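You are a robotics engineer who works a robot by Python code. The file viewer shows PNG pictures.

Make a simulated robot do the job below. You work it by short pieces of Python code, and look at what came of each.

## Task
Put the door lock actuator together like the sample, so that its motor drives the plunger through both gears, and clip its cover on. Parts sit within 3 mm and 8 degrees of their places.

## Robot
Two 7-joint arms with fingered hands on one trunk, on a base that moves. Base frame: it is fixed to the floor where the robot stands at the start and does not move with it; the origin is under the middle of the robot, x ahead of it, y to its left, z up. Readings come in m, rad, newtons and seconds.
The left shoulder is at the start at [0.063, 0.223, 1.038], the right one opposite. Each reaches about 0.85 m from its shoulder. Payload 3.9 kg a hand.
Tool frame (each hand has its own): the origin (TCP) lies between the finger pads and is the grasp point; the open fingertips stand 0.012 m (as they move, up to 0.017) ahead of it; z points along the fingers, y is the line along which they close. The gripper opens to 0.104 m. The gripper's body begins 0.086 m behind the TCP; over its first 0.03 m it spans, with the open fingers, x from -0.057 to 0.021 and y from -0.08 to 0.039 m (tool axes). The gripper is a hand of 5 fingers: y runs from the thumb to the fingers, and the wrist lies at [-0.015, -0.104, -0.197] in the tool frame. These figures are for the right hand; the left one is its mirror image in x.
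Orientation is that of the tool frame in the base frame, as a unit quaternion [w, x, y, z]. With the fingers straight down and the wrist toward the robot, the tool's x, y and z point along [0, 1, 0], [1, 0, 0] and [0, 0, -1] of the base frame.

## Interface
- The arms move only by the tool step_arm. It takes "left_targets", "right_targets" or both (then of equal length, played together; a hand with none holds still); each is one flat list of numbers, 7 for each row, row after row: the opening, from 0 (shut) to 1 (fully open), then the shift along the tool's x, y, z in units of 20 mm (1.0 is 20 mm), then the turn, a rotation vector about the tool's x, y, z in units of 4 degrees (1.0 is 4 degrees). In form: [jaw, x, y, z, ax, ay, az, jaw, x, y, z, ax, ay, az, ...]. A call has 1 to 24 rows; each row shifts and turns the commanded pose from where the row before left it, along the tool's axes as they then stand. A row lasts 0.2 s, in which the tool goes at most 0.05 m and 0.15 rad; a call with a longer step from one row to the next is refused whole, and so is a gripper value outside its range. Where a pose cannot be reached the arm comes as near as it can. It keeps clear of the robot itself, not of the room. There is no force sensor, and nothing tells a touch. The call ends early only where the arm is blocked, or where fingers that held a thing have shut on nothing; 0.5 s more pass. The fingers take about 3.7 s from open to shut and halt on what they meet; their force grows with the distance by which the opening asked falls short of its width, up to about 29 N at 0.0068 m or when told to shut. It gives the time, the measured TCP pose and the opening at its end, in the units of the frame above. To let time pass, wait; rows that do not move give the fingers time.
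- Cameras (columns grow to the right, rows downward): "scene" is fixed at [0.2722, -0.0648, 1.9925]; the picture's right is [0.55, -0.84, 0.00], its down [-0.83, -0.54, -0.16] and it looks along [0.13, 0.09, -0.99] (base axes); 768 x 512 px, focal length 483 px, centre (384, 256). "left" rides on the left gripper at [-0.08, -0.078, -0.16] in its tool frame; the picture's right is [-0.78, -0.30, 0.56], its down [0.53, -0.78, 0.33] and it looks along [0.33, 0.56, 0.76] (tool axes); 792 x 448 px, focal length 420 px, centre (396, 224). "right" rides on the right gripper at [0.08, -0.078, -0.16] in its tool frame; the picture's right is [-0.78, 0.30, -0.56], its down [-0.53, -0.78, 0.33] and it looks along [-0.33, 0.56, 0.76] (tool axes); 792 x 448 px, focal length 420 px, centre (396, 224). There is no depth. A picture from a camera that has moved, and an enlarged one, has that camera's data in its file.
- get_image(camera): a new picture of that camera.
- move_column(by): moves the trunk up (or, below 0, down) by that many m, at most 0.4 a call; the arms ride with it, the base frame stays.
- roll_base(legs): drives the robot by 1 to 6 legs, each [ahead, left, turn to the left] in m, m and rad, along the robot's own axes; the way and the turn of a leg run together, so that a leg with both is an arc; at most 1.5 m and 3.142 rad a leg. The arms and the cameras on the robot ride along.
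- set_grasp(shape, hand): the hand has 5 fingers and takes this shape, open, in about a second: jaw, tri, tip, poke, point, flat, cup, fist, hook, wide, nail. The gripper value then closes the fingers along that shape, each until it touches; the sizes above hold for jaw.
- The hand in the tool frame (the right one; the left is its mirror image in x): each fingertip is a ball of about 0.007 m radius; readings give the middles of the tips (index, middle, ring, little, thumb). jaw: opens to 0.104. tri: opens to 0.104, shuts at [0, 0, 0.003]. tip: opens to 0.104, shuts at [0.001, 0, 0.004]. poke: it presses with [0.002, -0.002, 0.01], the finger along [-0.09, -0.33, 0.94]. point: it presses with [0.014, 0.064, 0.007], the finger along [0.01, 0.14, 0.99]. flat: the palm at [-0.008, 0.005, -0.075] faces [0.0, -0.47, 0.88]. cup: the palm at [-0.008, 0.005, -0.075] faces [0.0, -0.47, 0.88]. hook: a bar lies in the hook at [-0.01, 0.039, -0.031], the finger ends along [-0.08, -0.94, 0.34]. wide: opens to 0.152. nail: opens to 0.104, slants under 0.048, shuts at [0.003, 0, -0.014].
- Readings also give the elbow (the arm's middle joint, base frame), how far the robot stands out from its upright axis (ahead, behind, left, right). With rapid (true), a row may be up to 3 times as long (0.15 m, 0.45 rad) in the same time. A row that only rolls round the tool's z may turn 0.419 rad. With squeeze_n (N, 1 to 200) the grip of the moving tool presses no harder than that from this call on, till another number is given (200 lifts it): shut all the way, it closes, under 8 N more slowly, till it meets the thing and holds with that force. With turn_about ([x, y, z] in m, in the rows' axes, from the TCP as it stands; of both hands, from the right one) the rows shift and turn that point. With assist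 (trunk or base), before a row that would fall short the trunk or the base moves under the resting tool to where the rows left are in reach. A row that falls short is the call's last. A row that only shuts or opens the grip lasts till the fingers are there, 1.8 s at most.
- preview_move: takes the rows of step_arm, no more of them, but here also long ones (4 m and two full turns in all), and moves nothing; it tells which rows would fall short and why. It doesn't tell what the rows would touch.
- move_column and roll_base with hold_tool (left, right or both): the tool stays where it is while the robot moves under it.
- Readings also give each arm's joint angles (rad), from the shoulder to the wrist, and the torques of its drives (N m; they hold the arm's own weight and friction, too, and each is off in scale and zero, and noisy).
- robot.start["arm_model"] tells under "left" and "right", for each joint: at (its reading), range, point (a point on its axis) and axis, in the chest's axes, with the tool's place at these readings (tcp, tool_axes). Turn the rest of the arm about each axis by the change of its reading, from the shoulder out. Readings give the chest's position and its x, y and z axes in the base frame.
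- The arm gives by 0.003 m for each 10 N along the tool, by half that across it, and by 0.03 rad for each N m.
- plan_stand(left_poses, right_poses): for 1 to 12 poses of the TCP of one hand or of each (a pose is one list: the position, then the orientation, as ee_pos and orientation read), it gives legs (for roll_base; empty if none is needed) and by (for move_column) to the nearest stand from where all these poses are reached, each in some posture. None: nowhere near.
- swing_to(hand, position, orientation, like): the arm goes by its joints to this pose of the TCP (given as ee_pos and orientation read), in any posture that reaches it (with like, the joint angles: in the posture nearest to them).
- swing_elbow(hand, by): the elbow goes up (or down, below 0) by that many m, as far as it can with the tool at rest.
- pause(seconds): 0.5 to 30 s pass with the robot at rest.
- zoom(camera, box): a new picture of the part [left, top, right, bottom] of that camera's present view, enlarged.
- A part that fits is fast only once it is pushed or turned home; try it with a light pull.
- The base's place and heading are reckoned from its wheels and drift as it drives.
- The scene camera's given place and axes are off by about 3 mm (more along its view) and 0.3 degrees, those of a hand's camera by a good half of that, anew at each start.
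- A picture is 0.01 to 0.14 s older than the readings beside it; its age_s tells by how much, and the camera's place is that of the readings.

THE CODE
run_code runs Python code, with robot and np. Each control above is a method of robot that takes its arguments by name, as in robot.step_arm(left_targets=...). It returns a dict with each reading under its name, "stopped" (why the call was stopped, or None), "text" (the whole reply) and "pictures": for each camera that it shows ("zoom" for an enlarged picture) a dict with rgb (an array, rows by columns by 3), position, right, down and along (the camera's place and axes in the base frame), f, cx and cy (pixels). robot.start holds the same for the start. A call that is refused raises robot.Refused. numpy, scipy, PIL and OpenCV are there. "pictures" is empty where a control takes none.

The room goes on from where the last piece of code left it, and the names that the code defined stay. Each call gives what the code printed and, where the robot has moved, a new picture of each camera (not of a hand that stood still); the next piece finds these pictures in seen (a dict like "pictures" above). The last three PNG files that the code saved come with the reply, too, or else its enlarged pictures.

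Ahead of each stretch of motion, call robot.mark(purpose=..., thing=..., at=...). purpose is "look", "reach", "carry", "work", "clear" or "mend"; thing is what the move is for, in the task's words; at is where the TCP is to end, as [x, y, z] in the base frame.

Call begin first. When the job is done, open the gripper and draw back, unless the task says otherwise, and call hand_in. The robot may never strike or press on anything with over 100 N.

Request:
begin()

```text
The code runs in /workdir/runs/start0.
t: 0.0
left_ee_pos: [0.5388, 0.0447, 1.1252]
left_orientation: [-0.001, 0.707, 0.707, 0.0]
left_width: 0.1035
left_shape: jaw
left_fingertips: [[-0.0058, 0.0578, 0.0033], [0.0112, 0.0591, 0.0043], [0.0279, 0.0602, 0.0002], [0.0424, 0.057, -0.0191], [0.0003, -0.0591, 0.0018]]
left_joint angles: [2.178, 0.328, -1.22, 1.471, -1.817, 1.819, -2.066]
left_joint torques: [14.11, 0.17, 5.93, -1.33, -0.83, -0.22, -0.02]
left_elbow: [0.3507, 0.3116, 1.1699]
right_ee_pos: [0.3761, -0.4165, 1.1885]
right_orientation: [-0.001, 0.707, 0.707, -0.001]
right_width: 0.1035
right_shape: jaw
right_fingertips: [[0.0059, 0.0581, 0.0027], [-0.0113, 0.0589, 0.0052], [-0.0283, 0.0587, 0.0001], [-0.0428, 0.0574, -0.0193], [0.0002, -0.0594, 0.0018]]
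right_joint angles: [2.557, 1.243, -1.271, 1.649, 1.663, -2.012, 0.433]
right_joint torques: [6.99, -8.83, 3.61, -1.46, -0.35, 0.77, -0.05]
right_elbow: [0.146, -0.5256, 1.1303]
trunk travel left (down, up): [-0.163, 0.228]
robot x, y, heading: [0.0007, -0.0012, 0.0]
stands out: [0.615, 0.428, 0.384, 0.595]
chest position: [0.024, -0.0016, 1.0439]
chest axes: [[0.9826, 0.0003, -0.1857], [0.0, 1.0, 0.0016], [0.1857, -0.0016, 0.9826]]
at 0 s; pictures: scene, right, left
```

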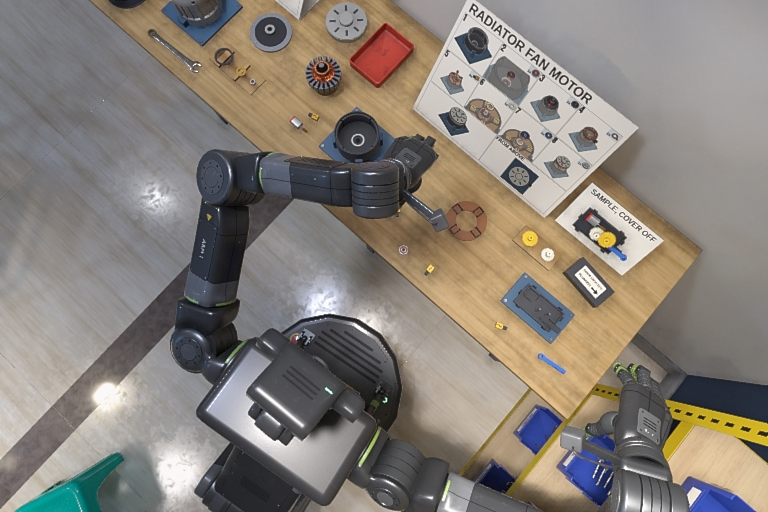

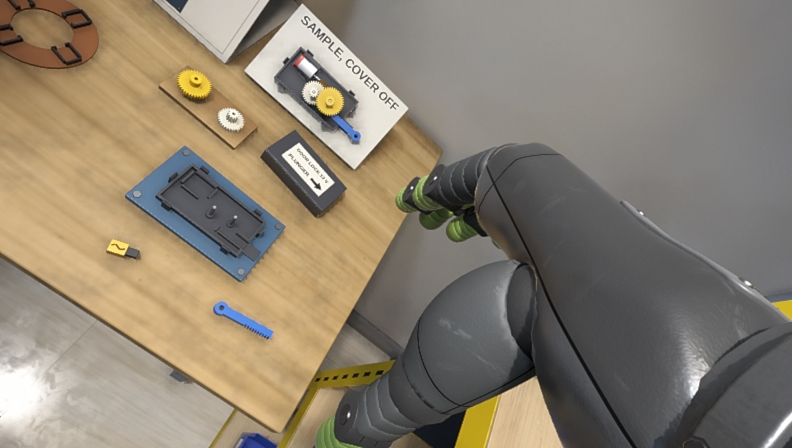

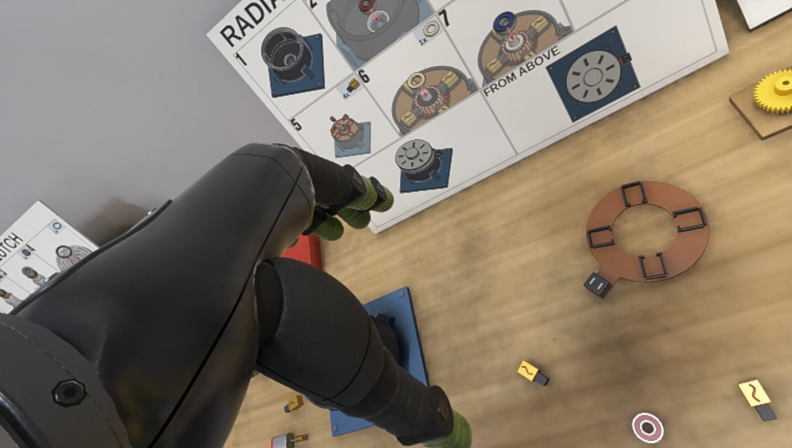

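```python
import numpy as np, os
from PIL import Image
print(robot.start.keys())
print(robot.start['arm_model'])
for k,v in robot.start['pictures'].items():
    print(k,{a:b for a,b in v.items() if a!='rgb'})
z1=robot.zoom(camera='right',box=[250,20,390,160])
z2=robot.zoom(camera='right',box=[120,140,290,290])
z3=robot.zoom(camera='scene',box=[480,170,680,400])
for z in (z1,z2,z3):
    print(z['text']); print({a:(b if a!='rgb' else b.shape) for a,b in z['pictures']['zoom'].items()})
```

```text
dict_keys(['stopped', 'text', 't', 'left_ee_pos', 'left_orientation', 'left_width', 'left_shape', 'left_fingertips', 'left_joint angles', 'left_joint torques', 'left_elbow', 'right_ee_pos', 'right_orientation', 'right_width', 'right_shape', 'right_fingertips', 'right_joint angles', 'right_joint torques', 'right_elbow', 'trunk travel left (down, up)', 'robot x, y, heading', 'stands out', 'chest position', 'chest axes', 'pictures', 'arm_model'])
{'left': {'at': [2.17765, 0.32812, -1.21946, 1.47079, -1.81724, 1.81846, -2.06699], 'range': [[-1.15192, 2.96706], [-0.40143, 2.56563], [-2.56563, 2.56563], [0.03491, 2.51327], [-2.86234, 2.86234], [-2.00713, 2.00713], [-3.00197, 3.00197]], 'point': [[0.0383, 0.1552, 0.0001], [0.0383, 0.2248, 0.0], [0.1147, 0.2565, 0.0532], [0.2939, 0.3128, 0.1863], [0.3217, 0.2386, 0.2453], [0.3481, 0.0635, 0.3498], [0.3888, 0.0634, 0.3129]], 'axis': [[-0.0003, -1.0, 0.0016], [-0.5716, 0.0015, 0.8206], [-0.7769, -0.3229, -0.5405], [0.6275, -0.3271, -0.7065], [-0.1287, 0.8514, -0.5084], [0.5916, 0.4774, 0.6497], [-0.7401, 0.0019, 0.6725]], 'slides': [False, False, False, False, False, False, False], 'tcp': [0.4875, 0.048, 0.1755], 'tool_axes': [[0.0005, 1.0, -0.0023], [0.9825, 0.0, 0.1863], [0.1863, -0.0023, -0.9825]]}, 'right': {'at': [2.55638, 1.24285, -1.2699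, 1.64916, 1.66243, -2.01167, 0.43371], 'range': [[-1.15192, 2.96706], [-0.40143, 2.56563], [-2.56563, 2.56563], [0.03491, 2.51327], [-2.86234, 2.86234], [-2.00713, 2.00713], [-3.00197, 3.00197]], 'point': [[0.0382, -0.1518, 0.0006], [0.0382, -0.2213, 0.0008], [0.0556, -0.3143, 0.0273], [0.1012, -0.5252, 0.1077], [0.128, -0.5066, 0.2009], [0.1766, -0.428, 0.3846], [0.2173, -0.4281, 0.3476]], 'axis': [[-0.0003, -1.0, 0.0016], [0.8345, -0.0011, -0.551], [0.1772, -0.9463, 0.2703], [-0.9516, -0.0947, 0.2923], [0.2363, 0.3822, 0.8933], [0.2826, -0.9067, 0.3132], [0.7399, -0.0017, -0.6727]], 'slides': [False, False, False, False, False, False, False], 'tcp': [0.316, -0.4134, 0.2102], 'tool_axes': [[0.0001, 1.0, -0.0025], [0.9825, 0.0004, 0.1861], [0.1861, -0.0025, -0.9825]]}}
scene {'position': array([ 0.2722, -0.0648,  1.9925]), 'right': array([ 0.547 , -0.8372,  0.    ]), 'down': array([-0.827 , -0.5403, -0.1556]), 'along': array([ 0.1303,  0.0851, -0.9878]), 'f': 483.1, 'cx': 384.0, 'cy': 256.0, 'age_s': 0.058}
right {'position': array([ 0.2984, -0.3376,  1.3511]), 'right': array([ 0.2971, -0.7763,  0.5561]), 'down': array([-0.7776, -0.5347, -0.3309]), 'along': array([ 0.5541, -0.3341, -0.7625]), 'f': 420.2, 'cx': 396.0, 'cy': 224.0, 'age_s': 0.046}
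left {'position': array([ 0.4597, -0.0365,  1.2846]), 'right': array([-0.2955, -0.7764, -0.5566]), 'down': array([-0.7774,  0.534 , -0.3322]), 'along': array([ 0.5552,  0.3346, -0.7614]), 'f': 420.2, 'cx': 396.0, 'cy': 224.0, 'age_s': 0.032}
3.20 times; it has an f, cx and cy of its own
{'position': array([ 0.2984, -0.3376,  1.3511]), 'right': array([ 0.2971, -0.7763,  0.5561]), 'down': array([-0.7776, -0.5347, -0.3309]), 'along': array([ 0.5541, -0.3341, -0.7625]), 'f': 1344.6, 'cx': 639.2, 'cy': 652.8, 'age_s': 0.046, 'rgb': (448, 792, 3)}
2.99 times; it has an f, cx and cy of its own
{'position': array([ 0.2984, -0.3376,  1.3511]), 'right': array([ 0.2971, -0.7763,  0.5561]), 'down': array([-0.7776, -0.5347, -0.3309]), 'along': array([ 0.5541, -0.3341, -0.7625]), 'f': 1254.9, 'cx': 966.5, 'cy': 250.9, 'age_s': 0.046, 'rgb': (448, 792, 3)}
2.23 times; it has an f, cx and cy of its own
{'position': array([ 0.2722, -0.0648,  1.9925]), 'right': array([ 0.547 , -0.8372,  0.    ]), 'down': array([-0.827 , -0.5403, -0.1556]), 'along': array([ 0.1303,  0.0851, -0.9878]), 'f': 1075.5, 'cx': -52.3, 'cy': 191.4, 'age_s': 0.058, 'rgb': (512, 768, 3)}
at 0 s; pictures: 002_zoom.png, 003_zoom.png, 004_zoom.png
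```

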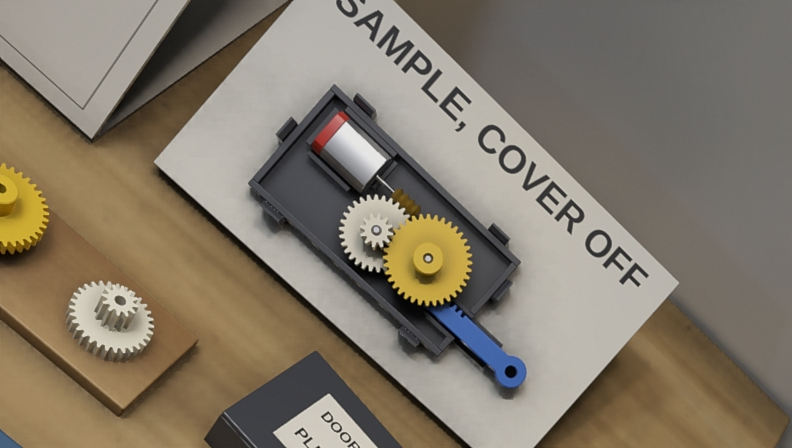

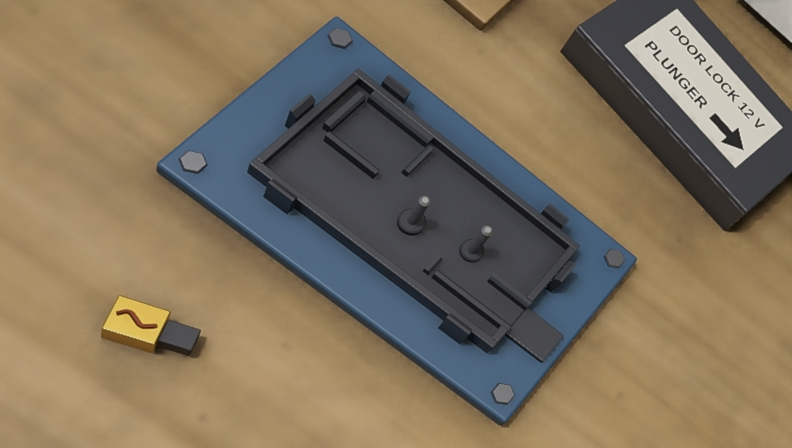

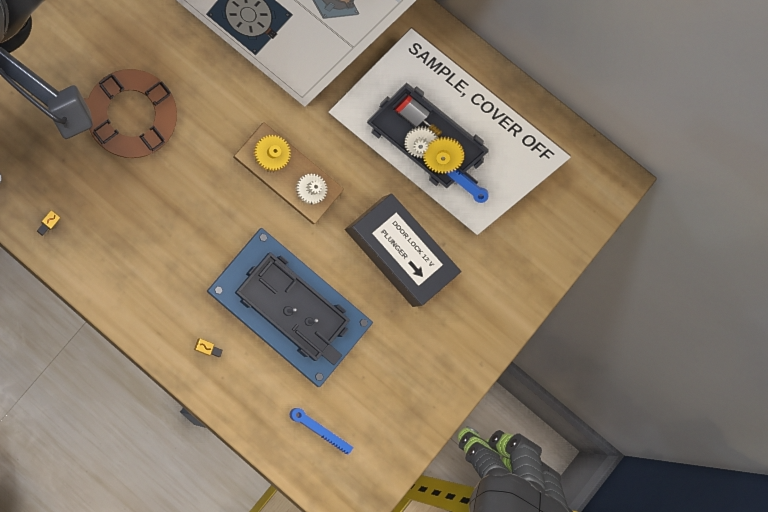

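```python
def Z(cam,box,name=None):
    r=robot.zoom(camera=cam,box=box); p=r['pictures']['zoom']
    return p
za=Z('scene',[255,90,340,147])
zb=Z('scene',[120,0,440,200])
zc=Z('left',[230,370,368,448])
```

```text
at 0 s; pictures: 005_zoom.png, 006_zoom.png, 007_zoom.png
```

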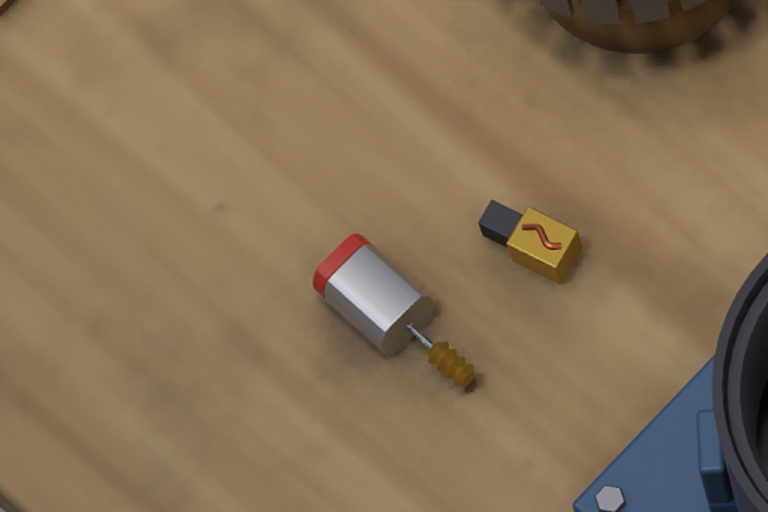

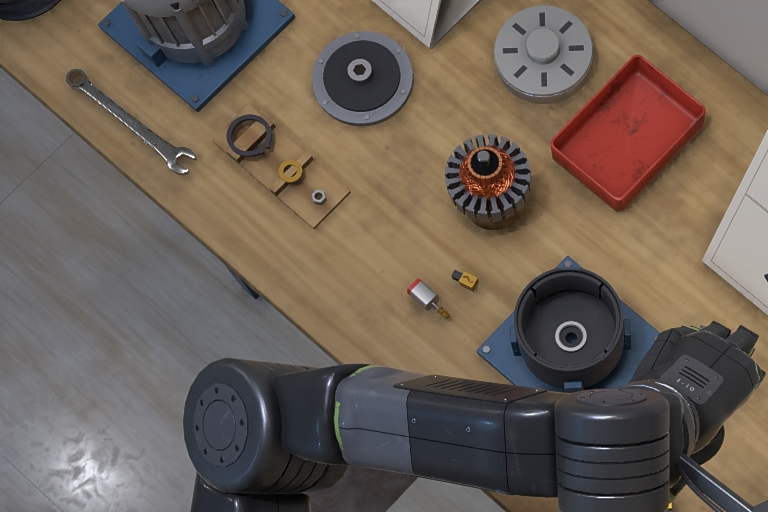

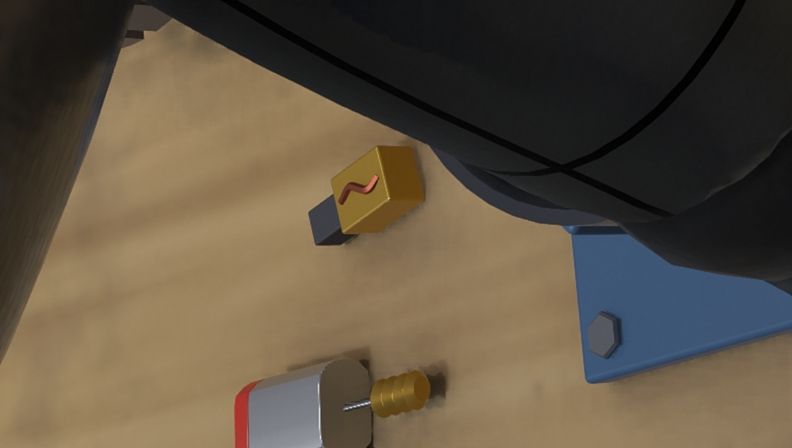

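```python
s_sample=Z('scene',[555,198,651,262])
s_house=Z('scene',[485,270,590,340])
s_gears=Z('scene',[495,218,585,278])
```

```text
at 0 s; pictures: 008_zoom.png, 009_zoom.png, 010_zoom.png
```

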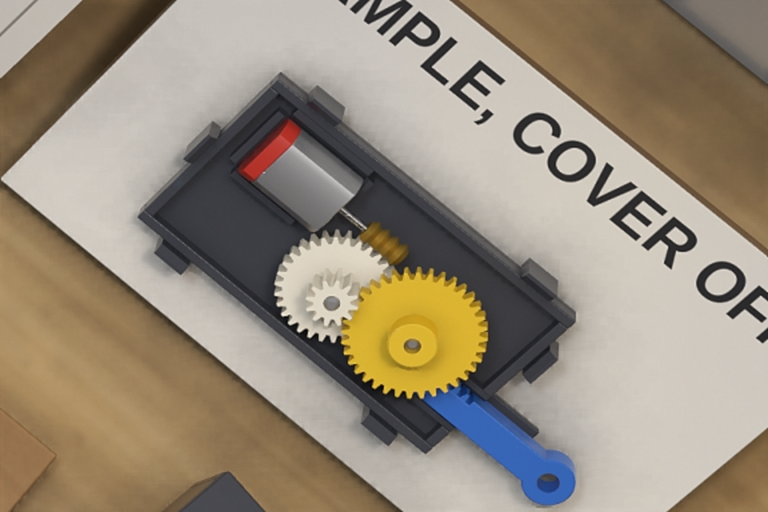

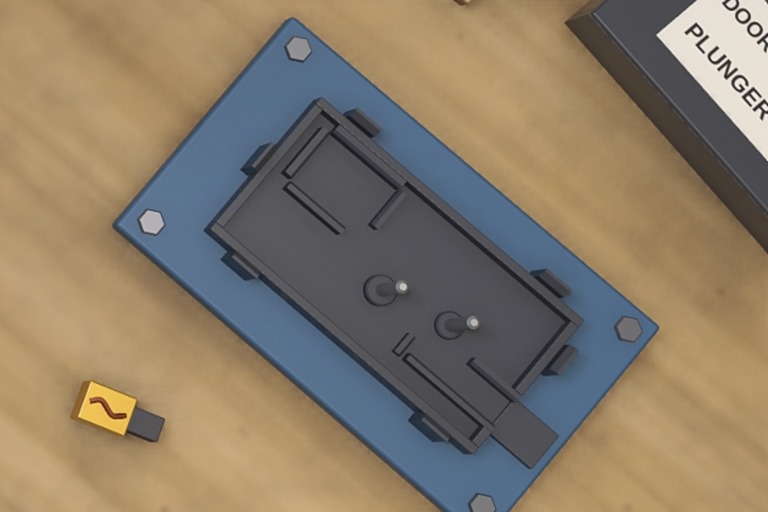

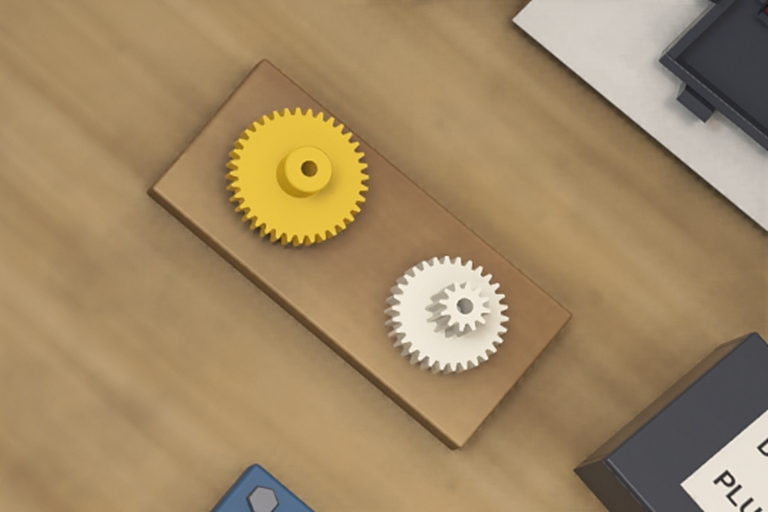

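```python
r_sample=Z('right',[255,45,385,150])
r_house=Z('right',[150,160,280,270])
r_gears=Z('right',[155,60,275,140])
```

```text
at 0 s; pictures: 011_zoom.png, 012_zoom.png, 013_zoom.png
```

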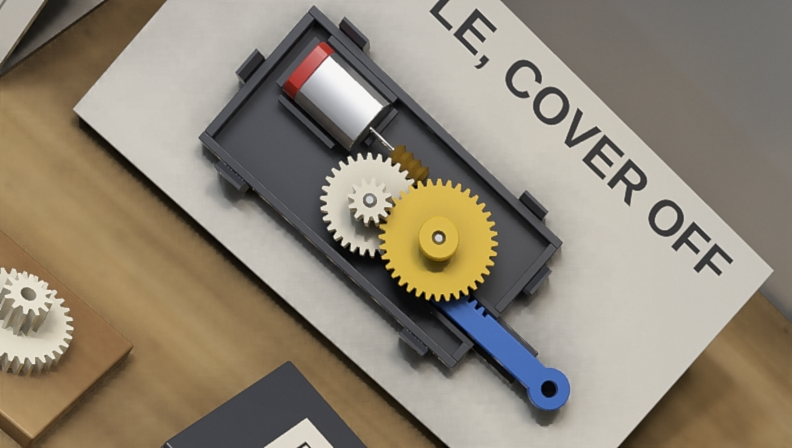

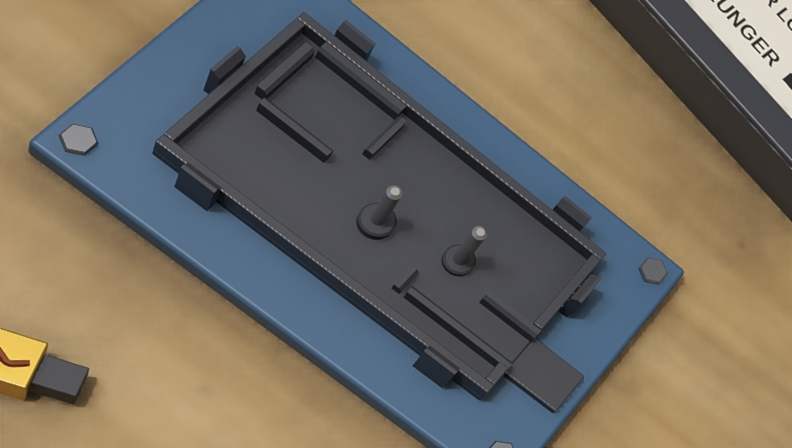

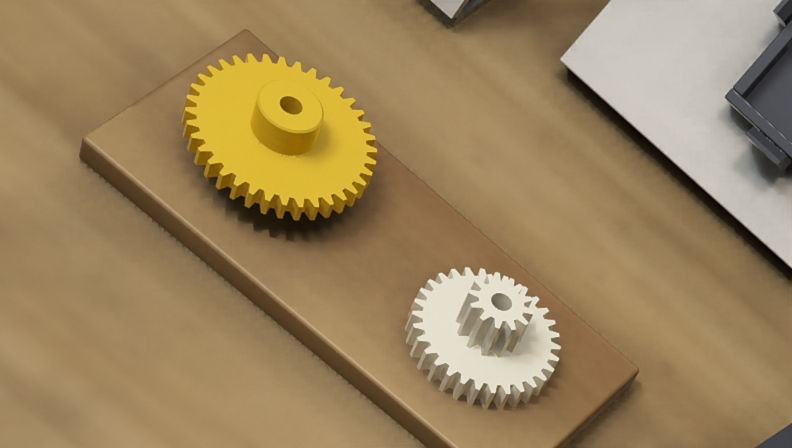

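```python
s_pl=Z('scene',[510,335,595,392])
r_pl=Z('right',[200,290,290,350])
s_cov=Z('scene',[545,252,635,312])
```

```text
at 0 s; pictures: 014_zoom.png, 015_zoom.png, 016_zoom.png
```

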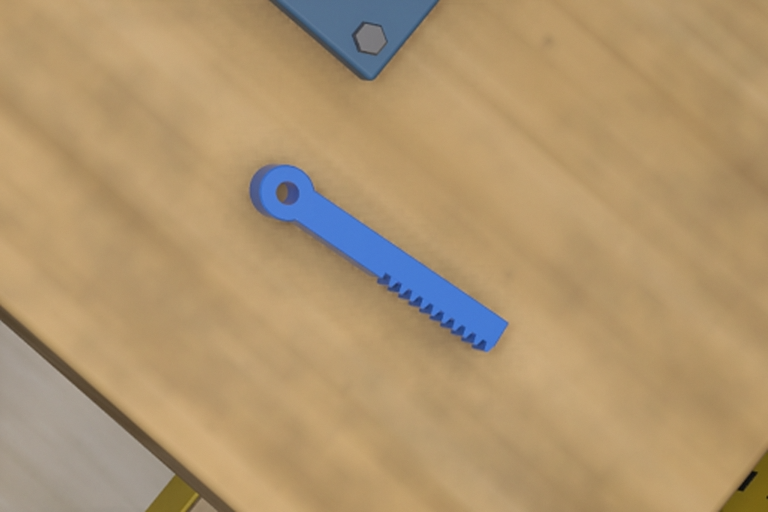

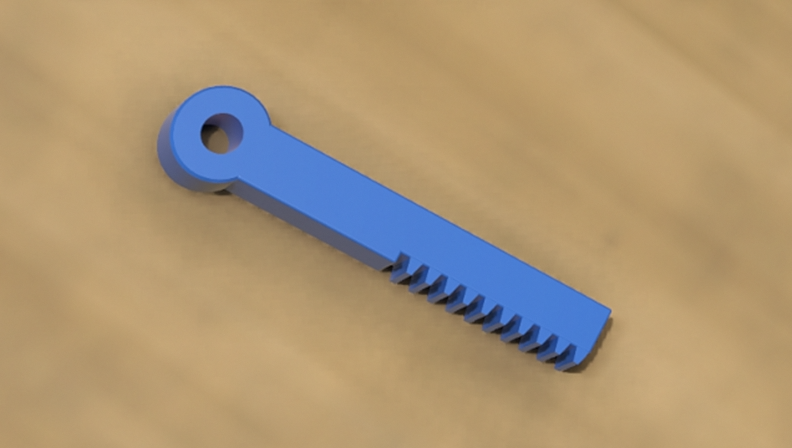

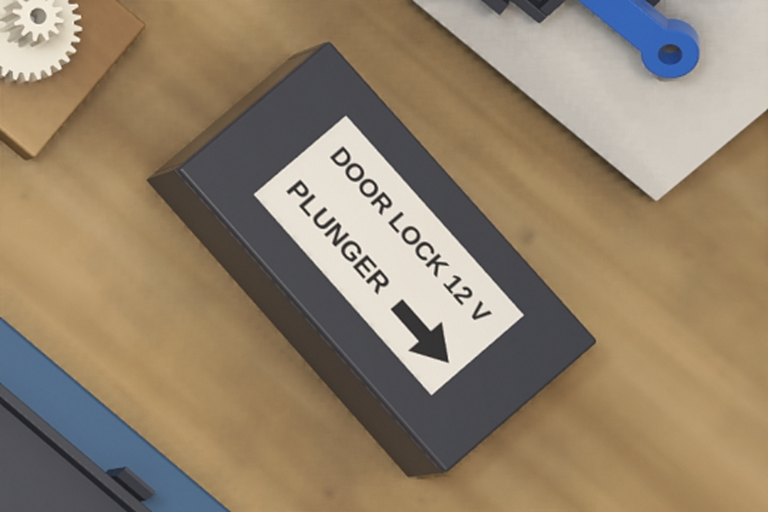

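```python
r_cov=Z('right',[250,122,360,222])
l_gear=Z('left',[660,60,792,145])
r_house_all=z2['pictures']['zoom']
print(os.getcwd(), os.listdir('.'))
for n in ['s_house','r_house','s_gears','r_gears','s_pl','r_pl','s_cov','r_cov','za','zc','s_sample','r_sample']:
    p=globals()[n]; print(n,p['f'],p['cx'],p['cy'])
```

```text
/workdir/runs/start0 ['now.json', '.link', '.new', '.mark', '.shown', 'printed.txt', 'pics']
s_house 3533.8 -738.7 -102.4
r_house 1711.3 1133.2 260.7
s_gears 4122.8 -947.2 324.3
r_gears 2353.0 1409.6 918.4
s_pl 4339.8 -1129.5 -709.6
r_pl 3137.3 1523.5 -492.8
s_cov 4122.8 -1373.9 34.1
r_cov 1882.4 803.7 457.0
za 4339.8 1161.0 1491.1
zc 2411.5 952.7 -837.6
s_sample 3865.1 -1368.0 464.0
r_sample 1792.8 720.3 763.7
at 0 s; pictures: 017_zoom.png, 018_zoom.png
```

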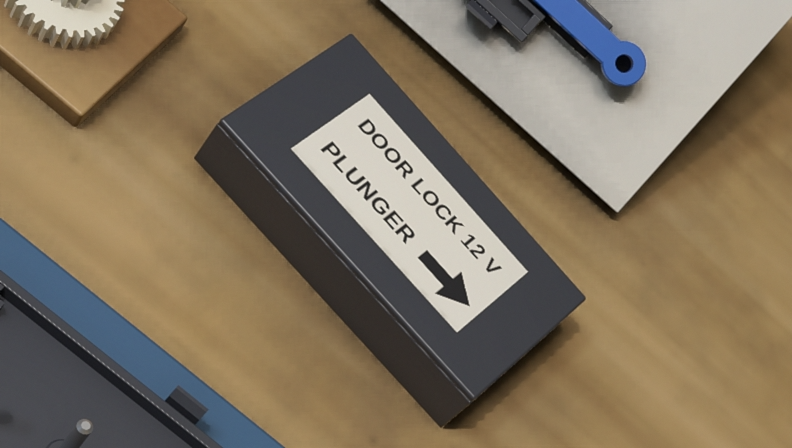

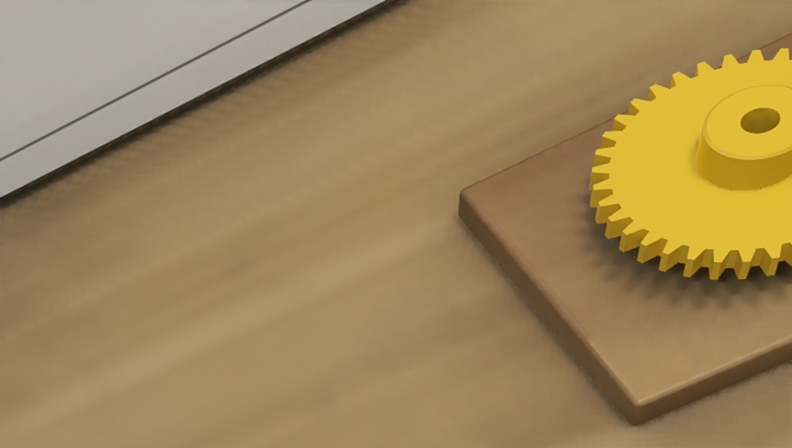

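```python
np.set_printoptions(precision=4,suppress=True,linewidth=160)
def ray(p,u,v):
    d=np.array(p['along'])+np.array(p['right'])*(u-p['cx'])/p['f']+np.array(p['down'])*(v-p['cy'])/p['f']
    return np.array(p['position'],float),d/np.linalg.norm(d)
def onz(p,u,v,z):
    o,d=ray(p,u,v); return o+d*(z-o[2])/d[2]
def proj(p,X):
    M=np.array([p['right'],p['down'],p['along']]).T
    c=np.linalg.solve(M,(np.array(X,float)-p['position']).T)
    return np.array([p['cx']+p['f']*c[0]/c[2],p['cy']+p['f']*c[1]/c[2]]).T
def tri(*obs):
    A=np.zeros((3,3));b=np.zeros(3);rs=[]
    for p,u,v in obs:
        o,d=ray(p,u,v);P=np.eye(3)-np.outer(d,d);A+=P;b+=P@o;rs.append((o,P))
    X=np.linalg.solve(A,b)
    return X,[round(float(np.linalg.norm(P@(X-o)))*1000,2) for o,P in rs]
pts={
'pin1top':[(s_house,402,287),(r_house,394.5,191.5)],
'pin2top':[(s_house,473,323),(r_house,479.5,232.5)],
'boltNL':[(s_house,151.5,221.5),(r_house,78.5,138)],
'boltFR':[(s_house,628.5,328.5),(r_house,653,269.5)],
'boltFL':[(s_house,299,48),(r_house_all,340.5,37)],
'boltNR':[(s_pl,370.5,38),(r_house_all,503,392.5)],
'hNL':[(s_house,211,230),(r_house,158,141)],
'hFL':[(s_house,321,98),(r_house,304,12)],
'hFR':[(s_house,583,321),(r_house,606,255)],
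'hNR':[(s_house,476,449),(r_house,490,391)],
'yel':[(s_gears,309,168.5),(r_gears,291,105),(l_gear,760,120.5)],
'wht':[(s_gears,464.5,306),(r_gears,501.5,301.5)],
'brdNL':[(s_gears,151,191),(r_gears,82,141),(l_gear,637,404)],
'brdFR':[(s_gears,572,316),(r_gears,638,371)],
'pleye':[(s_pl,287.5,192.5),(r_pl,222,133)],
'plcorner':[(s_pl,508,323),(r_pl,611,311)],
'covFL':[(s_cov,330,42),(r_cov,352,34)],
'covNL':[(s_cov,181,171),(r_cov,222,121)],
'covFR':[(s_cov,596,341),(r_cov,586,297)],
'covNR':[(s_cov,446,471),(r_cov,472,402)],
'covNLb':[(s_cov,148,180),(r_cov,195,157)],
'labFL':[(s_cov,346,116),(r_cov,370,94)],
'labNR':[(s_cov,432,394),(r_cov,458,332)],
'shaft':[(za,408,326),(zc,344,408)],
}
T={}
for k,o in pts.items():
    T[k]=tri(*o)[0];print(k,*tri(*o))
print(tri((r_gears,291,105),(l_gear,760,120.5)),tri((r_gears,82,141),(l_gear,637,404)))
```

```text
pin1top [ 0.5043 -0.3281  0.9077] [1.07, 1.07]
pin2top [ 0.5066 -0.3516  0.908 ] [1.18, 1.18]
boltNL [ 0.4846 -0.2587  0.8815] [0.93, 0.93]
boltFR [ 0.5372 -0.3995  0.8823] [1.48, 1.48]
boltFL [ 0.5571 -0.2693  0.8807] [1.3, 1.3]
boltNR [ 0.4643 -0.3882  0.886 ] [1.13, 1.13]
hNL [ 0.4911 -0.2743  0.8892] [0.75, 0.75]
hFL [ 0.5455 -0.2819  0.8881] [1.09, 1.09]
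hFR [ 0.53   -0.3848  0.8885] [1.29, 1.29]
hNR [ 0.4779 -0.3772  0.887 ] [1.38, 1.38]
yel [ 0.6408 -0.2287  0.8927] [3.73, 1.53, 2.44]
wht [ 0.6278 -0.2847  0.8969] [1.45, 1.45]
brdNL [ 0.6199 -0.199   0.8685] [3.85, 1.48, 2.9]
brdFR [ 0.6477 -0.3144  0.8775] [1.7, 1.7]
pleye [ 0.42   -0.3901  0.8865] [0.82, 0.82]
plcorner [ 0.4222 -0.4509  0.8887] [1.11, 1.11]
covFL [ 0.6657 -0.3545  0.8937] [1.75, 1.75]
covNL [ 0.6129 -0.3382  0.8949] [1.6, 1.6]
covFR [ 0.6342 -0.4531  0.8947] [1.82, 1.82]
covNR [ 0.5829 -0.4376  0.8913] [1.91, 1.91]
covNLb [ 0.6129 -0.3376  0.8722] [1.55, 1.55]
labFL [ 0.6502 -0.3677  0.895 ] [1.63, 1.63]
labNR [ 0.5978 -0.4236  0.8949] [1.62, 1.62]
shaft [0.5763 0.3778 0.8773] [0.65, 0.65]
(array([ 0.6422, -0.2269,  0.8914]), [0.28, 0.28]) (array([ 0.6218, -0.1972,  0.8665]), [0.83, 0.83])
at 0 s; pictures: none, as the robot has not moved
```

```python
from scipy.spatial.transform import Rotation as Rot
from scipy.optimize import least_squares
AM=robot.start['arm_model']
S=dict(robot.start)
def fk(hand,q,st=None,allp=False):
    st=st or S
    m=AM[hand];R=np.eye(3);t=np.zeros(3);P=[]
    for i in range(7):
        a=np.array(m['axis'][i]);a/=np.linalg.norm(a);p=np.array(m['point'][i])
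        P.append(R@p+t)
        Ri=Rot.from_rotvec(a*(q[i]-m['at'][i])).as_matrix()
        t=R@(p-Ri@p)+t;R=R@Ri
    C=np.array(st['chest axes']).T;c=np.array(st['chest position'])
    pos=C@(R@np.array(m['tcp'])+t)+c;Rt=C@R@np.array(m['tool_axes']).T
    if allp:return pos,Rt,[C@p+c for p in P]
    return pos,Rt
R0=np.array([[0,1,0],[1,0,0],[0,0,-1.]]).T
def Ryaw(deg): return Rot.from_euler('z',deg,degrees=True).as_matrix()@R0
def q2R(q): return Rot.from_quat([q[1],q[2],q[3],q[0]]).as_matrix()
def R2q(R):
    q=Rot.from_matrix(R).as_quat();return [float(q[3]),float(q[0]),float(q[1]),float(q[2])]
def ik(hand,pos,R,q0,st=None,w=0.002):
    rg=np.array(AM[hand]['range']);q0=np.clip(q0,rg[:,0]+1e-3,rg[:,1]-1e-3)
    def f(q):
        p,Rr=fk(hand,q,st)
        return np.r_[p-pos,0.3*Rot.from_matrix(Rr@R.T).as_rotvec(),w*(q-q0)]
    r=least_squares(f,q0,bounds=(rg[:,0],rg[:,1]))
    return r.x,np.linalg.norm(r.fun[:6])
print(fk('right',S['right_joint angles']),fk('left',S['left_joint angles']))
for hand,pos in [('right',[0.42,-0.405,0.885]),('right',[0.487,-0.39,0.89]),('left',[0.53,-0.30,0.895]),('left',[0.576,0.39,0.885]),('right',[0.64,-0.228,0.89])]:
    print(hand,pos)
    for sgn in (1,-1):
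        q=np.array(S[hand+'_joint angles'])
        for y in range(0,201,20):
            q,e=ik(hand,np.array(pos),Ryaw(sgn*y),q)
            print(sgn*y,q.round(2),round(e,4),fk(hand,q,allp=True)[2][3].round(2))
            if e>0.02:break
```

```text
(array([ 0.3734, -0.4153,  1.1909]), array([[-0.0009,  1.    , -0.0005],
       [ 1.    ,  0.0009, -0.0012],
       [-0.0012, -0.0005, -1.    ]])) (array([0.5355, 0.0463, 1.1258]), array([[-0.0008,  1.    ,  0.0004],
       [ 1.    ,  0.0009, -0.0003],
       [-0.0004,  0.0004, -1.    ]]))
right [0.42, -0.405, 0.885]
0 [ 2.16  1.68 -1.78  2.19  1.32 -1.19  0.56] 0.0 [ 0.05 -0.55  1.03]
20 [ 2.17  1.69 -1.8   2.08  1.59 -1.11  0.05] 0.0 [ 0.05 -0.55  1.02]
40 [ 2.18  1.65 -1.82  1.93  1.86 -1.15 -0.44] 0.0 [ 0.06 -0.55  1.03]
60 [ 2.16  1.56 -1.84  1.78  2.08 -1.27 -0.86] 0.0 [ 0.08 -0.55  1.04]
80 [ 2.13  1.45 -1.84  1.64  2.22 -1.43 -1.23] 0.0 [ 0.12 -0.55  1.05]
100 [ 2.09  1.34 -1.84  1.52  2.29 -1.62 -1.54] 0.0 [ 0.15 -0.54  1.06]
120 [ 2.06  1.23 -1.84  1.43  2.29 -1.8  -1.82] 0.0 [ 0.18 -0.53  1.07]
140 [ 2.04  1.14 -1.84  1.39  2.24 -1.95 -2.09] 0.0 [ 0.21 -0.51  1.08]
160 [ 2.16  1.05 -2.03  1.41  2.2  -2.01 -2.41] 0.0 [ 0.23 -0.5   1.1 ]
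180 [ 2.27  0.97 -2.21  1.47  2.13 -2.01 -2.72] 0.0 [ 0.24 -0.48  1.12]
200 [ 2.32  0.94 -2.26  1.58  1.99 -2.01 -2.99] 0.0 [ 0.24 -0.48  1.14]
0 [ 2.16  1.68 -1.78  2.19  1.32 -1.19  0.56] 0.0 [ 0.05 -0.55  1.03]
-20 [ 2.15  1.61 -1.79  2.26  1.13 -1.37  1.02] 0.0 [ 0.07 -0.55  1.04]
-40 [ 2.14  1.5  -1.8   2.28  1.05 -1.6   1.44] 0.0 [ 0.1  -0.55  1.05]
-60 [ 2.12  1.36 -1.81  2.24  1.08 -1.82  1.82] 0.0 [ 0.14 -0.54  1.06]
-80 [ 2.1   1.24 -1.81  2.14  1.19 -1.99  2.17] 0.0 [ 0.18 -0.53  1.07]
-100 [ 2.28  1.11 -2.06  2.01  1.41 -2.01  2.51] 0.0 [ 0.21 -0.51  1.11]
-120 [ 2.34  1.01 -2.18  1.86  1.62 -2.01  2.8 ] 0.0 [ 0.22 -0.49  1.13]
-140 [ 2.5   0.86 -2.5   1.71  1.92 -1.86  3.  ] 0.0001 [ 0.24 -0.46  1.18]
-160 [ 2.44  0.79 -2.57  1.41  2.13 -1.9   3.  ] 0.0396 [ 0.26 -0.45  1.18]
right [0.487, -0.39, 0.89]
0 [ 2.02  1.46 -1.69  2.01  1.3  -1.14  0.61] 0.0 [ 0.12 -0.55  1.05]
20 [ 2.    1.47 -1.68  1.9   1.58 -1.05  0.09] 0.0 [ 0.11 -0.55  1.05]
40 [ 1.97  1.43 -1.65  1.75  1.87 -1.09 -0.42] 0.0 [ 0.13 -0.54  1.05]
60 [ 1.93  1.35 -1.62  1.59  2.09 -1.25 -0.86] 0.0 [ 0.15 -0.54  1.05]
80 [ 1.9   1.25 -1.6   1.42  2.21 -1.45 -1.23] 0.0 [ 0.18 -0.53  1.05]
100 [ 1.88  1.13 -1.59  1.26  2.24 -1.68 -1.54] 0.0 [ 0.22 -0.51  1.06]
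120 [ 1.87  1.01 -1.6   1.13  2.22 -1.88 -1.84] 0.0 [ 0.25 -0.49  1.06]
140 [ 1.96  0.91 -1.77  1.06  2.21 -2.01 -2.17] 0.0 [ 0.27 -0.47  1.08]
160 [ 2.13  0.79 -2.14  1.06  2.28 -2.01 -2.57] 0.0 [ 0.29 -0.44  1.12]
180 [ 2.2   0.73 -2.27  1.13  2.2  -2.01 -2.88] 0.0 [ 0.3  -0.43  1.14]
200 [ 2.2   0.78 -2.17  1.35  1.99 -2.01 -3.  ] 0.0199 [ 0.29 -0.44  1.13]
0 [ 2.02  1.46 -1.69  2.01  1.3  -1.14  0.61] 0.0 [ 0.12 -0.55  1.05]
-20 [ 2.02  1.39 -1.69  2.07  1.12 -1.34  1.07] 0.0 [ 0.14 -0.54  1.06]
-40 [ 2.02  1.29 -1.71  2.07  1.05 -1.57  1.45] 0.0 [ 0.17 -0.53  1.06]
-60 [ 2.01  1.17 -1.71  2.01  1.07 -1.79  1.79] 0.0 [ 0.2  -0.52  1.07]
-80 [ 1.99  1.06 -1.71  1.89  1.16 -1.97  2.1 ] 0.0 [ 0.24 -0.5   1.08]
-100 [ 2.12  0.95 -1.91  1.75  1.37 -2.01  2.42] 0.0 [ 0.26 -0.48  1.11]
-120 [ 2.2   0.84 -2.07  1.58  1.6  -2.01  2.7 ] 0.0 [ 0.27 -0.46  1.13]
-140 [ 2.23  0.77 -2.18  1.41  1.82 -2.01  2.93] 0.0 [ 0.29 -0.44  1.14]
-160 [ 2.34  0.6  -2.57  1.2   2.22 -1.88  3.  ] 0.0109 [ 0.3  -0.4   1.18]
-180 [ 2.18  0.55 -2.57  0.82  2.37 -2.01  3.  ] 0.0536 [ 0.33 -0.39  1.14]
left [0.53, -0.3, 0.895]
0 [ 1.89 -0.4  -1.57  1.03 -2.08  1.4  -1.68] 0.0534 [0.35 0.08 1.08]
0 [ 1.89 -0.4  -1.57  1.03 -2.08  1.4  -1.68] 0.0534 [0.35 0.08 1.08]
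left [0.576, 0.39, 0.885]
0 [ 1.73  1.21 -1.4   1.68 -1.87  1.15 -2.63] 0.0 [0.2  0.52 1.04]
20 [ 1.74  1.16 -1.41  1.74 -2.07  1.33 -2.19] 0.0 [0.21 0.52 1.04]
40 [ 1.76  1.07 -1.43  1.72 -2.18  1.55 -1.83] 0.0 [0.24 0.5  1.04]
60 [ 1.77  0.96 -1.44  1.64 -2.21  1.77 -1.53] 0.0 [0.27 0.48 1.04]
80 [ 1.76  0.85 -1.44  1.5  -2.19  1.96 -1.26] 0.0 [0.29 0.46 1.04]
100 [ 1.91  0.74 -1.68  1.32 -1.97  2.01 -0.95] 0.0 [0.31 0.43 1.07]
120 [ 2.01  0.62 -1.93  1.09 -1.69  2.01 -0.7 ] 0.0 [0.33 0.4  1.1 ]
140 [ 2.05  0.49 -2.17  0.83 -1.37  2.01 -0.52] 0.0 [0.35 0.36 1.11]
160 [ 2.06  0.34 -2.57  0.56 -0.9   2.01 -0.4 ] 0.0031 [0.36 0.32 1.11]
180 [ 2.07  0.4  -2.57  0.57 -0.72  2.01 -0.07] 0.0202 [0.36 0.34 1.11]
0 [ 1.73  1.21 -1.4   1.68 -1.87  1.15 -2.63] 0.0 [0.2  0.52 1.04]
-20 [ 2.05  1.22 -1.82  1.64 -1.57  0.95 -3.  ] 0.0201 [0.19 0.52 1.07]
right [0.64, -0.228, 0.89]
0 [ 1.83  0.78 -1.52  1.56  1.15 -1.22  0.84] 0.0 [ 0.31 -0.44  1.06]
20 [ 1.78  0.82 -1.45  1.49  1.36 -1.1   0.36] 0.0 [ 0.3  -0.45  1.05]
40 [ 1.72  0.8  -1.35  1.35  1.61 -1.12 -0.17] 0.0 [ 0.3  -0.44  1.03]
60 [ 1.69  0.72 -1.26  1.15  1.8  -1.27 -0.66] 0.0 [ 0.32 -0.42  1.03]
80 [ 1.7   0.59 -1.22  0.88  1.91 -1.5  -1.1 ] 0.0 [ 0.34 -0.39  1.03]
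100 [ 1.76  0.38 -1.23  0.47  1.92 -1.76 -1.57] 0.0001 [ 0.37 -0.33  1.05]
120 [ 1.82  0.2  -1.29  0.13  1.86 -1.97 -2.02] 0.0167 [ 0.39 -0.27  1.06]
140 [ 1.91  0.15 -2.45  0.18  2.86 -2.01 -2.37] 0.0348 [ 0.39 -0.26  1.07]
0 [ 1.83  0.78 -1.52  1.56  1.15 -1.22  0.84] 0.0 [ 0.31 -0.44  1.06]
-20 [ 1.85  0.7  -1.55  1.55  1.04 -1.42  1.22] 0.0 [ 0.32 -0.42  1.06]
-40 [ 1.86  0.6  -1.57  1.47  1.   -1.63  1.53] 0.0 [ 0.34 -0.39  1.07]
-60 [ 1.85  0.48 -1.57  1.33  1.01 -1.81  1.79] 0.0 [ 0.36 -0.36  1.07]
-80 [ 1.84  0.36 -1.56  1.12  1.05 -1.97  2.01] 0.0 [ 0.37 -0.32  1.06]
-100 [ 1.91  0.22 -1.73  0.83  1.27 -2.01  2.23] 0.0 [ 0.38 -0.28  1.08]
-120 [ 1.93  0.   -2.14  0.38  1.7  -2.01  2.31] 0.0001 [ 0.39 -0.21  1.09]
-140 [ 1.98 -0.02 -2.57  0.35  2.25 -2.01  2.58] 0.0231 [ 0.38 -0.2   1.09]
at 0 s; pictures: none, as the robot has not moved
```

```python
s_rack=Z('scene',[440,300,768,512])
r_rack=Z('right',[200,290,520,448])
s_rack2=Z('scene',[560,340,768,479])
```

```text
at 0 s; pictures: 019_zoom.png, 020_zoom.png, 021_zoom.png
```

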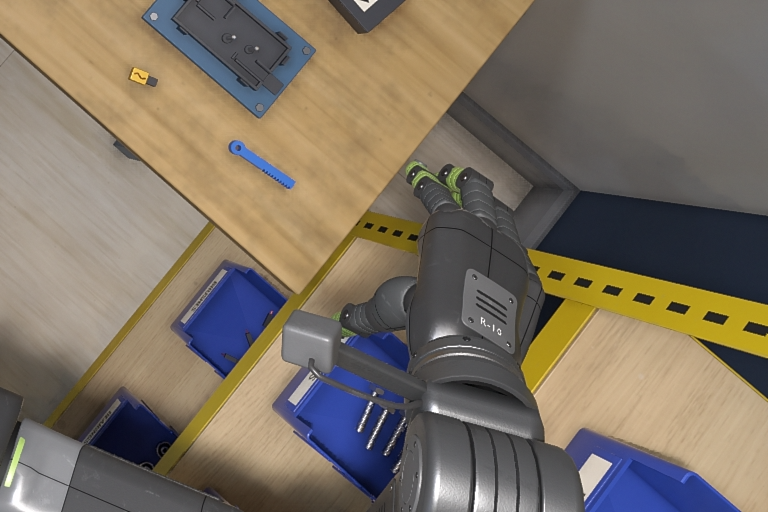

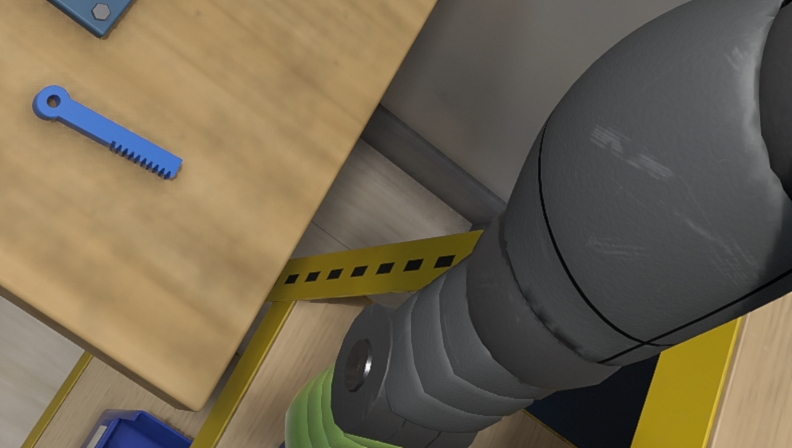

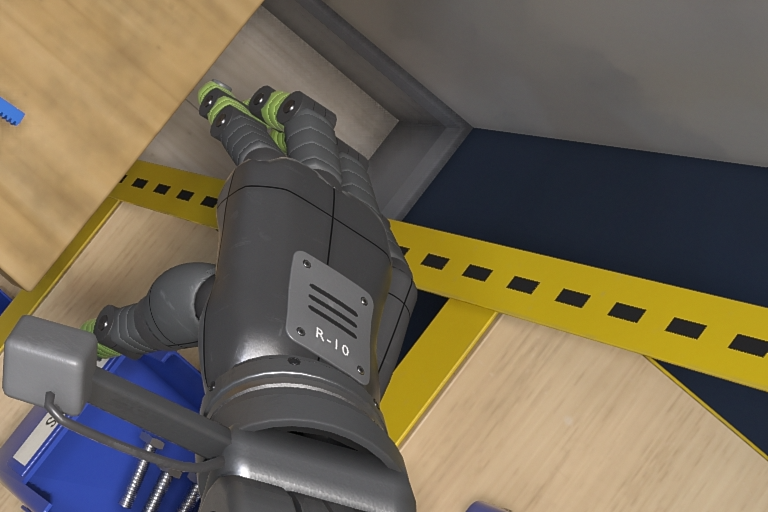

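```python
print('shelf corner',tri((s_rack2,121,201),(r_rack,297,301)))
print('table corner',tri((s_rack2,30,288),(r_rack,203,405)))
print('bin corner',tri((s_rack,225,261),(r_rack,105,411)))
for u,v in [(500,312),(398,447)]:
    o,d=ray(s_rack2,u,v)
    for y in(-0.66,-0.69,-0.72):print(o+d*(y-o[1])/d[1])
sc=robot.start['pictures']['scene']
for n,(u,v,z) in {'edge1':(100,10,.87),'edge2':(480,345,.87),'far corner':(702,250,.87),'fanhousing':(358,132,.92),'armature':(322,68,.93),'basefront':(385,335,.2),'baseright':(400,400,.2),'signcorner':(545,217,.87),'signtop':(637,128,1.0)}.items():print(n,onz(sc,u,v,z))
def pose(p,yaw): return [float(x) for x in p]+R2q(Ryaw(yaw))
print(robot.plan_stand(left_poses=[pose([0.53,-0.30,0.895],-8),pose([0.53,-0.30,0.96],-8)])['text'])
print(robot.plan_stand(right_poses=[pose([0.576,0.39,0.88],-10),pose([0.576,0.39,0.98],-10)])['text'])
print(robot.plan_stand(left_poses=[pose([0.576,0.39,0.88],-10),pose([0.576,0.39,0.98],-10)])['text'])
print(robot.plan_stand(right_poses=[pose([0.42,-0.405,0.88],180),pose([0.42,-0.405,0.95],180)])['text'])
```

```text
shelf corner (array([ 0.4443, -0.6391,  0.6127]), [1.49, 1.49])
table corner (array([ 0.3348, -0.4925,  0.9194]), [0.14, 0.14])
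bin corner (array([ 0.3545, -0.6481,  0.2411]), [1.48, 1.48])
[ 0.4517 -0.66    1.0277]
[ 0.4608 -0.69    0.979 ]
[ 0.4698 -0.72    0.9304]
[ 0.3656 -0.66    1.006 ]
[ 0.3703 -0.69    0.9563]
[ 0.375  -0.72    0.9065]
edge1 [0.5562 0.9883 0.87  ]
edge2 [ 0.3679 -0.2645  0.87  ]
far corner [ 0.8422 -0.5877  0.87  ]
fanhousing [0.6265 0.2394 0.92  ]
armature [0.7098 0.3968 0.93  ]
basefront [ 0.2655 -0.0736  0.2   ]
baseright [ 0.1022 -0.2445  0.2   ]
signcorner [ 0.7088 -0.2378  0.87  ]
signtop [ 0.9389 -0.2852  1.    ]
legs: [[0.075, -0.15, 0.0]]
by: 0.0
legs: [[0.15, 0.225, 0.0]]
by: 0.0
legs: []
by: 0.0
legs: []
by: 0.0
at 0 s; pictures: scene
```

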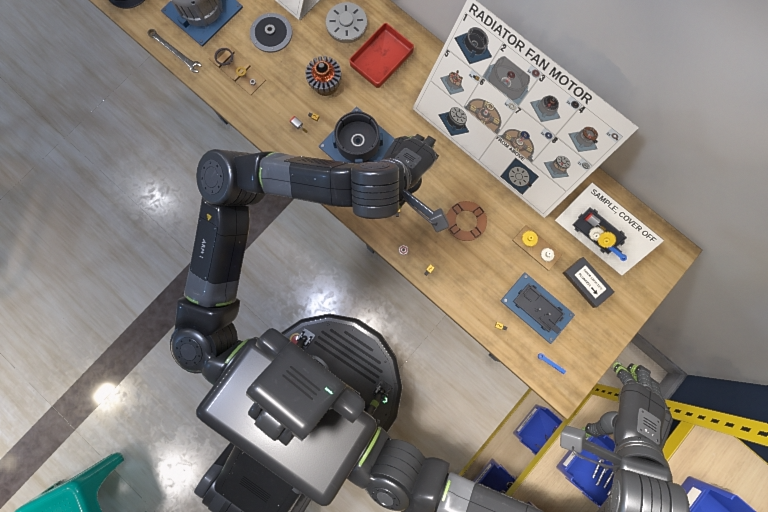

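```python
def cur(hand='right',st=None):
    st=st or S
    return np.array(st[hand+'_ee_pos'],float),q2R(st[hand+'_orientation'])
def rows_from(p,R,seq):
    out=[]
    for jaw,p2,R2 in seq:
        d=R.T@(np.array(p2)-p)/0.02
        rv=np.degrees(Rot.from_matrix(R.T@R2).as_rotvec())/4
        out+=[float(jaw)]+[float(x) for x in d]+[float(x) for x in rv]
        p,R=np.array(p2,float),R2
    return out
a=onz(s_rack2,500,312,1.06);b=onz(s_rack2,398,447,1.06);print(a,b)
a=onz(s_rack,358,226,0.6127);b=onz(s_rack,163,475,0.6127);print(a,b)
p,R=cur()
for bx,by in [(0,0.08),(0.04,0.08),(0.08,0.08),(0,0.12),(0.04,0.12),(-0.03,0.1)]:
    o=np.array([bx,by,0])
    seq=[(1,np.array([0.53,-0.30,0.95])-o,Ryaw(-8)),(1,np.array([0.48,-0.35,0.95])-o,Ryaw(60)),(1,np.array([0.44,-0.39,0.95])-o,Ryaw(120)),(1,np.array([0.42,-0.405,0.93])-o,Ryaw(180)),(1,np.array([0.42,-0.405,0.875])-o,Ryaw(180)),(1,np.array([0.42,-0.405,0.93])-o,Ryaw(180)),(1,np.array([0.44,-0.39,0.93])-o,Ryaw(90)),(1,np.array([0.487,-0.39,0.9])-o,Ryaw(-8))]
    r=robot.preview_move(right_targets=rows_from(p,R,seq));print(bx,by,r['text'])
print(r.keys())
```

```text
[ 0.4457 -0.64    1.06  ] [ 0.3605 -0.6274  1.06  ]
[ 0.4565 -0.6357  0.6127] [ 0.0926 -0.5844  0.6127]
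0 0.08 right hand would fall short: row 4, 6, 7 (row 4: joint 3, 6 at its end (1 is at the shoulder); short by 0.02 m and 0.646 rad; another posture of the arm reaches the last pose; with assist the robot looks for a place from which the rows are in reach)
right fingertips at the last pose, as now bent (base frame): [[0.545, -0.472, 0.9], [0.544, -0.489, 0.899], [0.541, -0.506, 0.903], [0.537, -0.52, 0.922], [0.429, -0.461, 0.901]]
0.04 0.08 right hand would fall short: row 4, 5, 6, 7 (row 4: joint 3, 6 at its end (1 is at the shoulder); short by 0.02 m and 0.646 rad; another posture of the arm reaches the last pose; with assist the robot looks for a place from which the rows are in reach)
right fingertips at the last pose, as now bent (base frame): [[0.505, -0.472, 0.9], [0.504, -0.489, 0.899], [0.501, -0.506, 0.903], [0.497, -0.52, 0.922], [0.389, -0.461, 0.901]]
0.08 0.08 right hand would fall short: row 4, 5, 6, 7 (row 4: joint 3, 6 at its end (1 is at the shoulder); short by 0.026 m and 0.838 rad; another posture of the arm reaches the last pose; with assist the robot looks for a place from which the rows are in reach)
right fingertips at the last pose, as now bent (base frame): [[0.465, -0.472, 0.9], [0.464, -0.489, 0.899], [0.461, -0.506, 0.903], [0.457, -0.52, 0.922], [0.349, -0.461, 0.901]]
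0 0.12 right hand would fall short: row 4, 5, 6, 7 (row 4: joint 3, 6 at its end (1 is at the shoulder); short by 0.03 m and 0.977 rad; another posture of the arm reaches the last pose; with assist the robot looks for a place from which the rows are in reach)
right fingertips at the last pose, as now bent (base frame): [[0.545, -0.512, 0.9], [0.544, -0.529, 0.899], [0.542, -0.546, 0.903], [0.537, -0.56, 0.922], [0.429, -0.501, 0.901]]
0.04 0.12 right hand would fall short: row 4, 5, 6, 7 (row 4: joint 3, 6 at its end (1 is at the shoulder); short by 0.028 m and 0.925 rad; another posture of the arm reaches the last pose; with assist the robot looks for a place from which the rows are in reach)
right fingertips at the last pose, as now bent (base frame): [[0.505, -0.512, 0.9], [0.504, -0.529, 0.899], [0.502, -0.546, 0.903], [0.497, -0.56, 0.922], [0.389, -0.501, 0.901]]
-0.03 0.1 right hand would fall short: row 4, 5, 6, 7 (row 4: joint 3, 6 at its end (1 is at the shoulder); short by 0.029 m and 0.942 rad; another posture of the arm reaches the last pose; with assist the robot looks for a place from which the rows are in reach)
right fingertips at the last pose, as now bent (base frame): [[0.575, -0.492, 0.9], [0.574, -0.509, 0.899], [0.572, -0.526, 0.903], [0.567, -0.54, 0.922], [0.459, -0.481, 0.901]]
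dict_keys(['stopped', 'text', 'right hand would fall short', 'right fingertips at the last pose, as now bent (base frame)', 'pictures'])
at 0 s; pictures: scene
```

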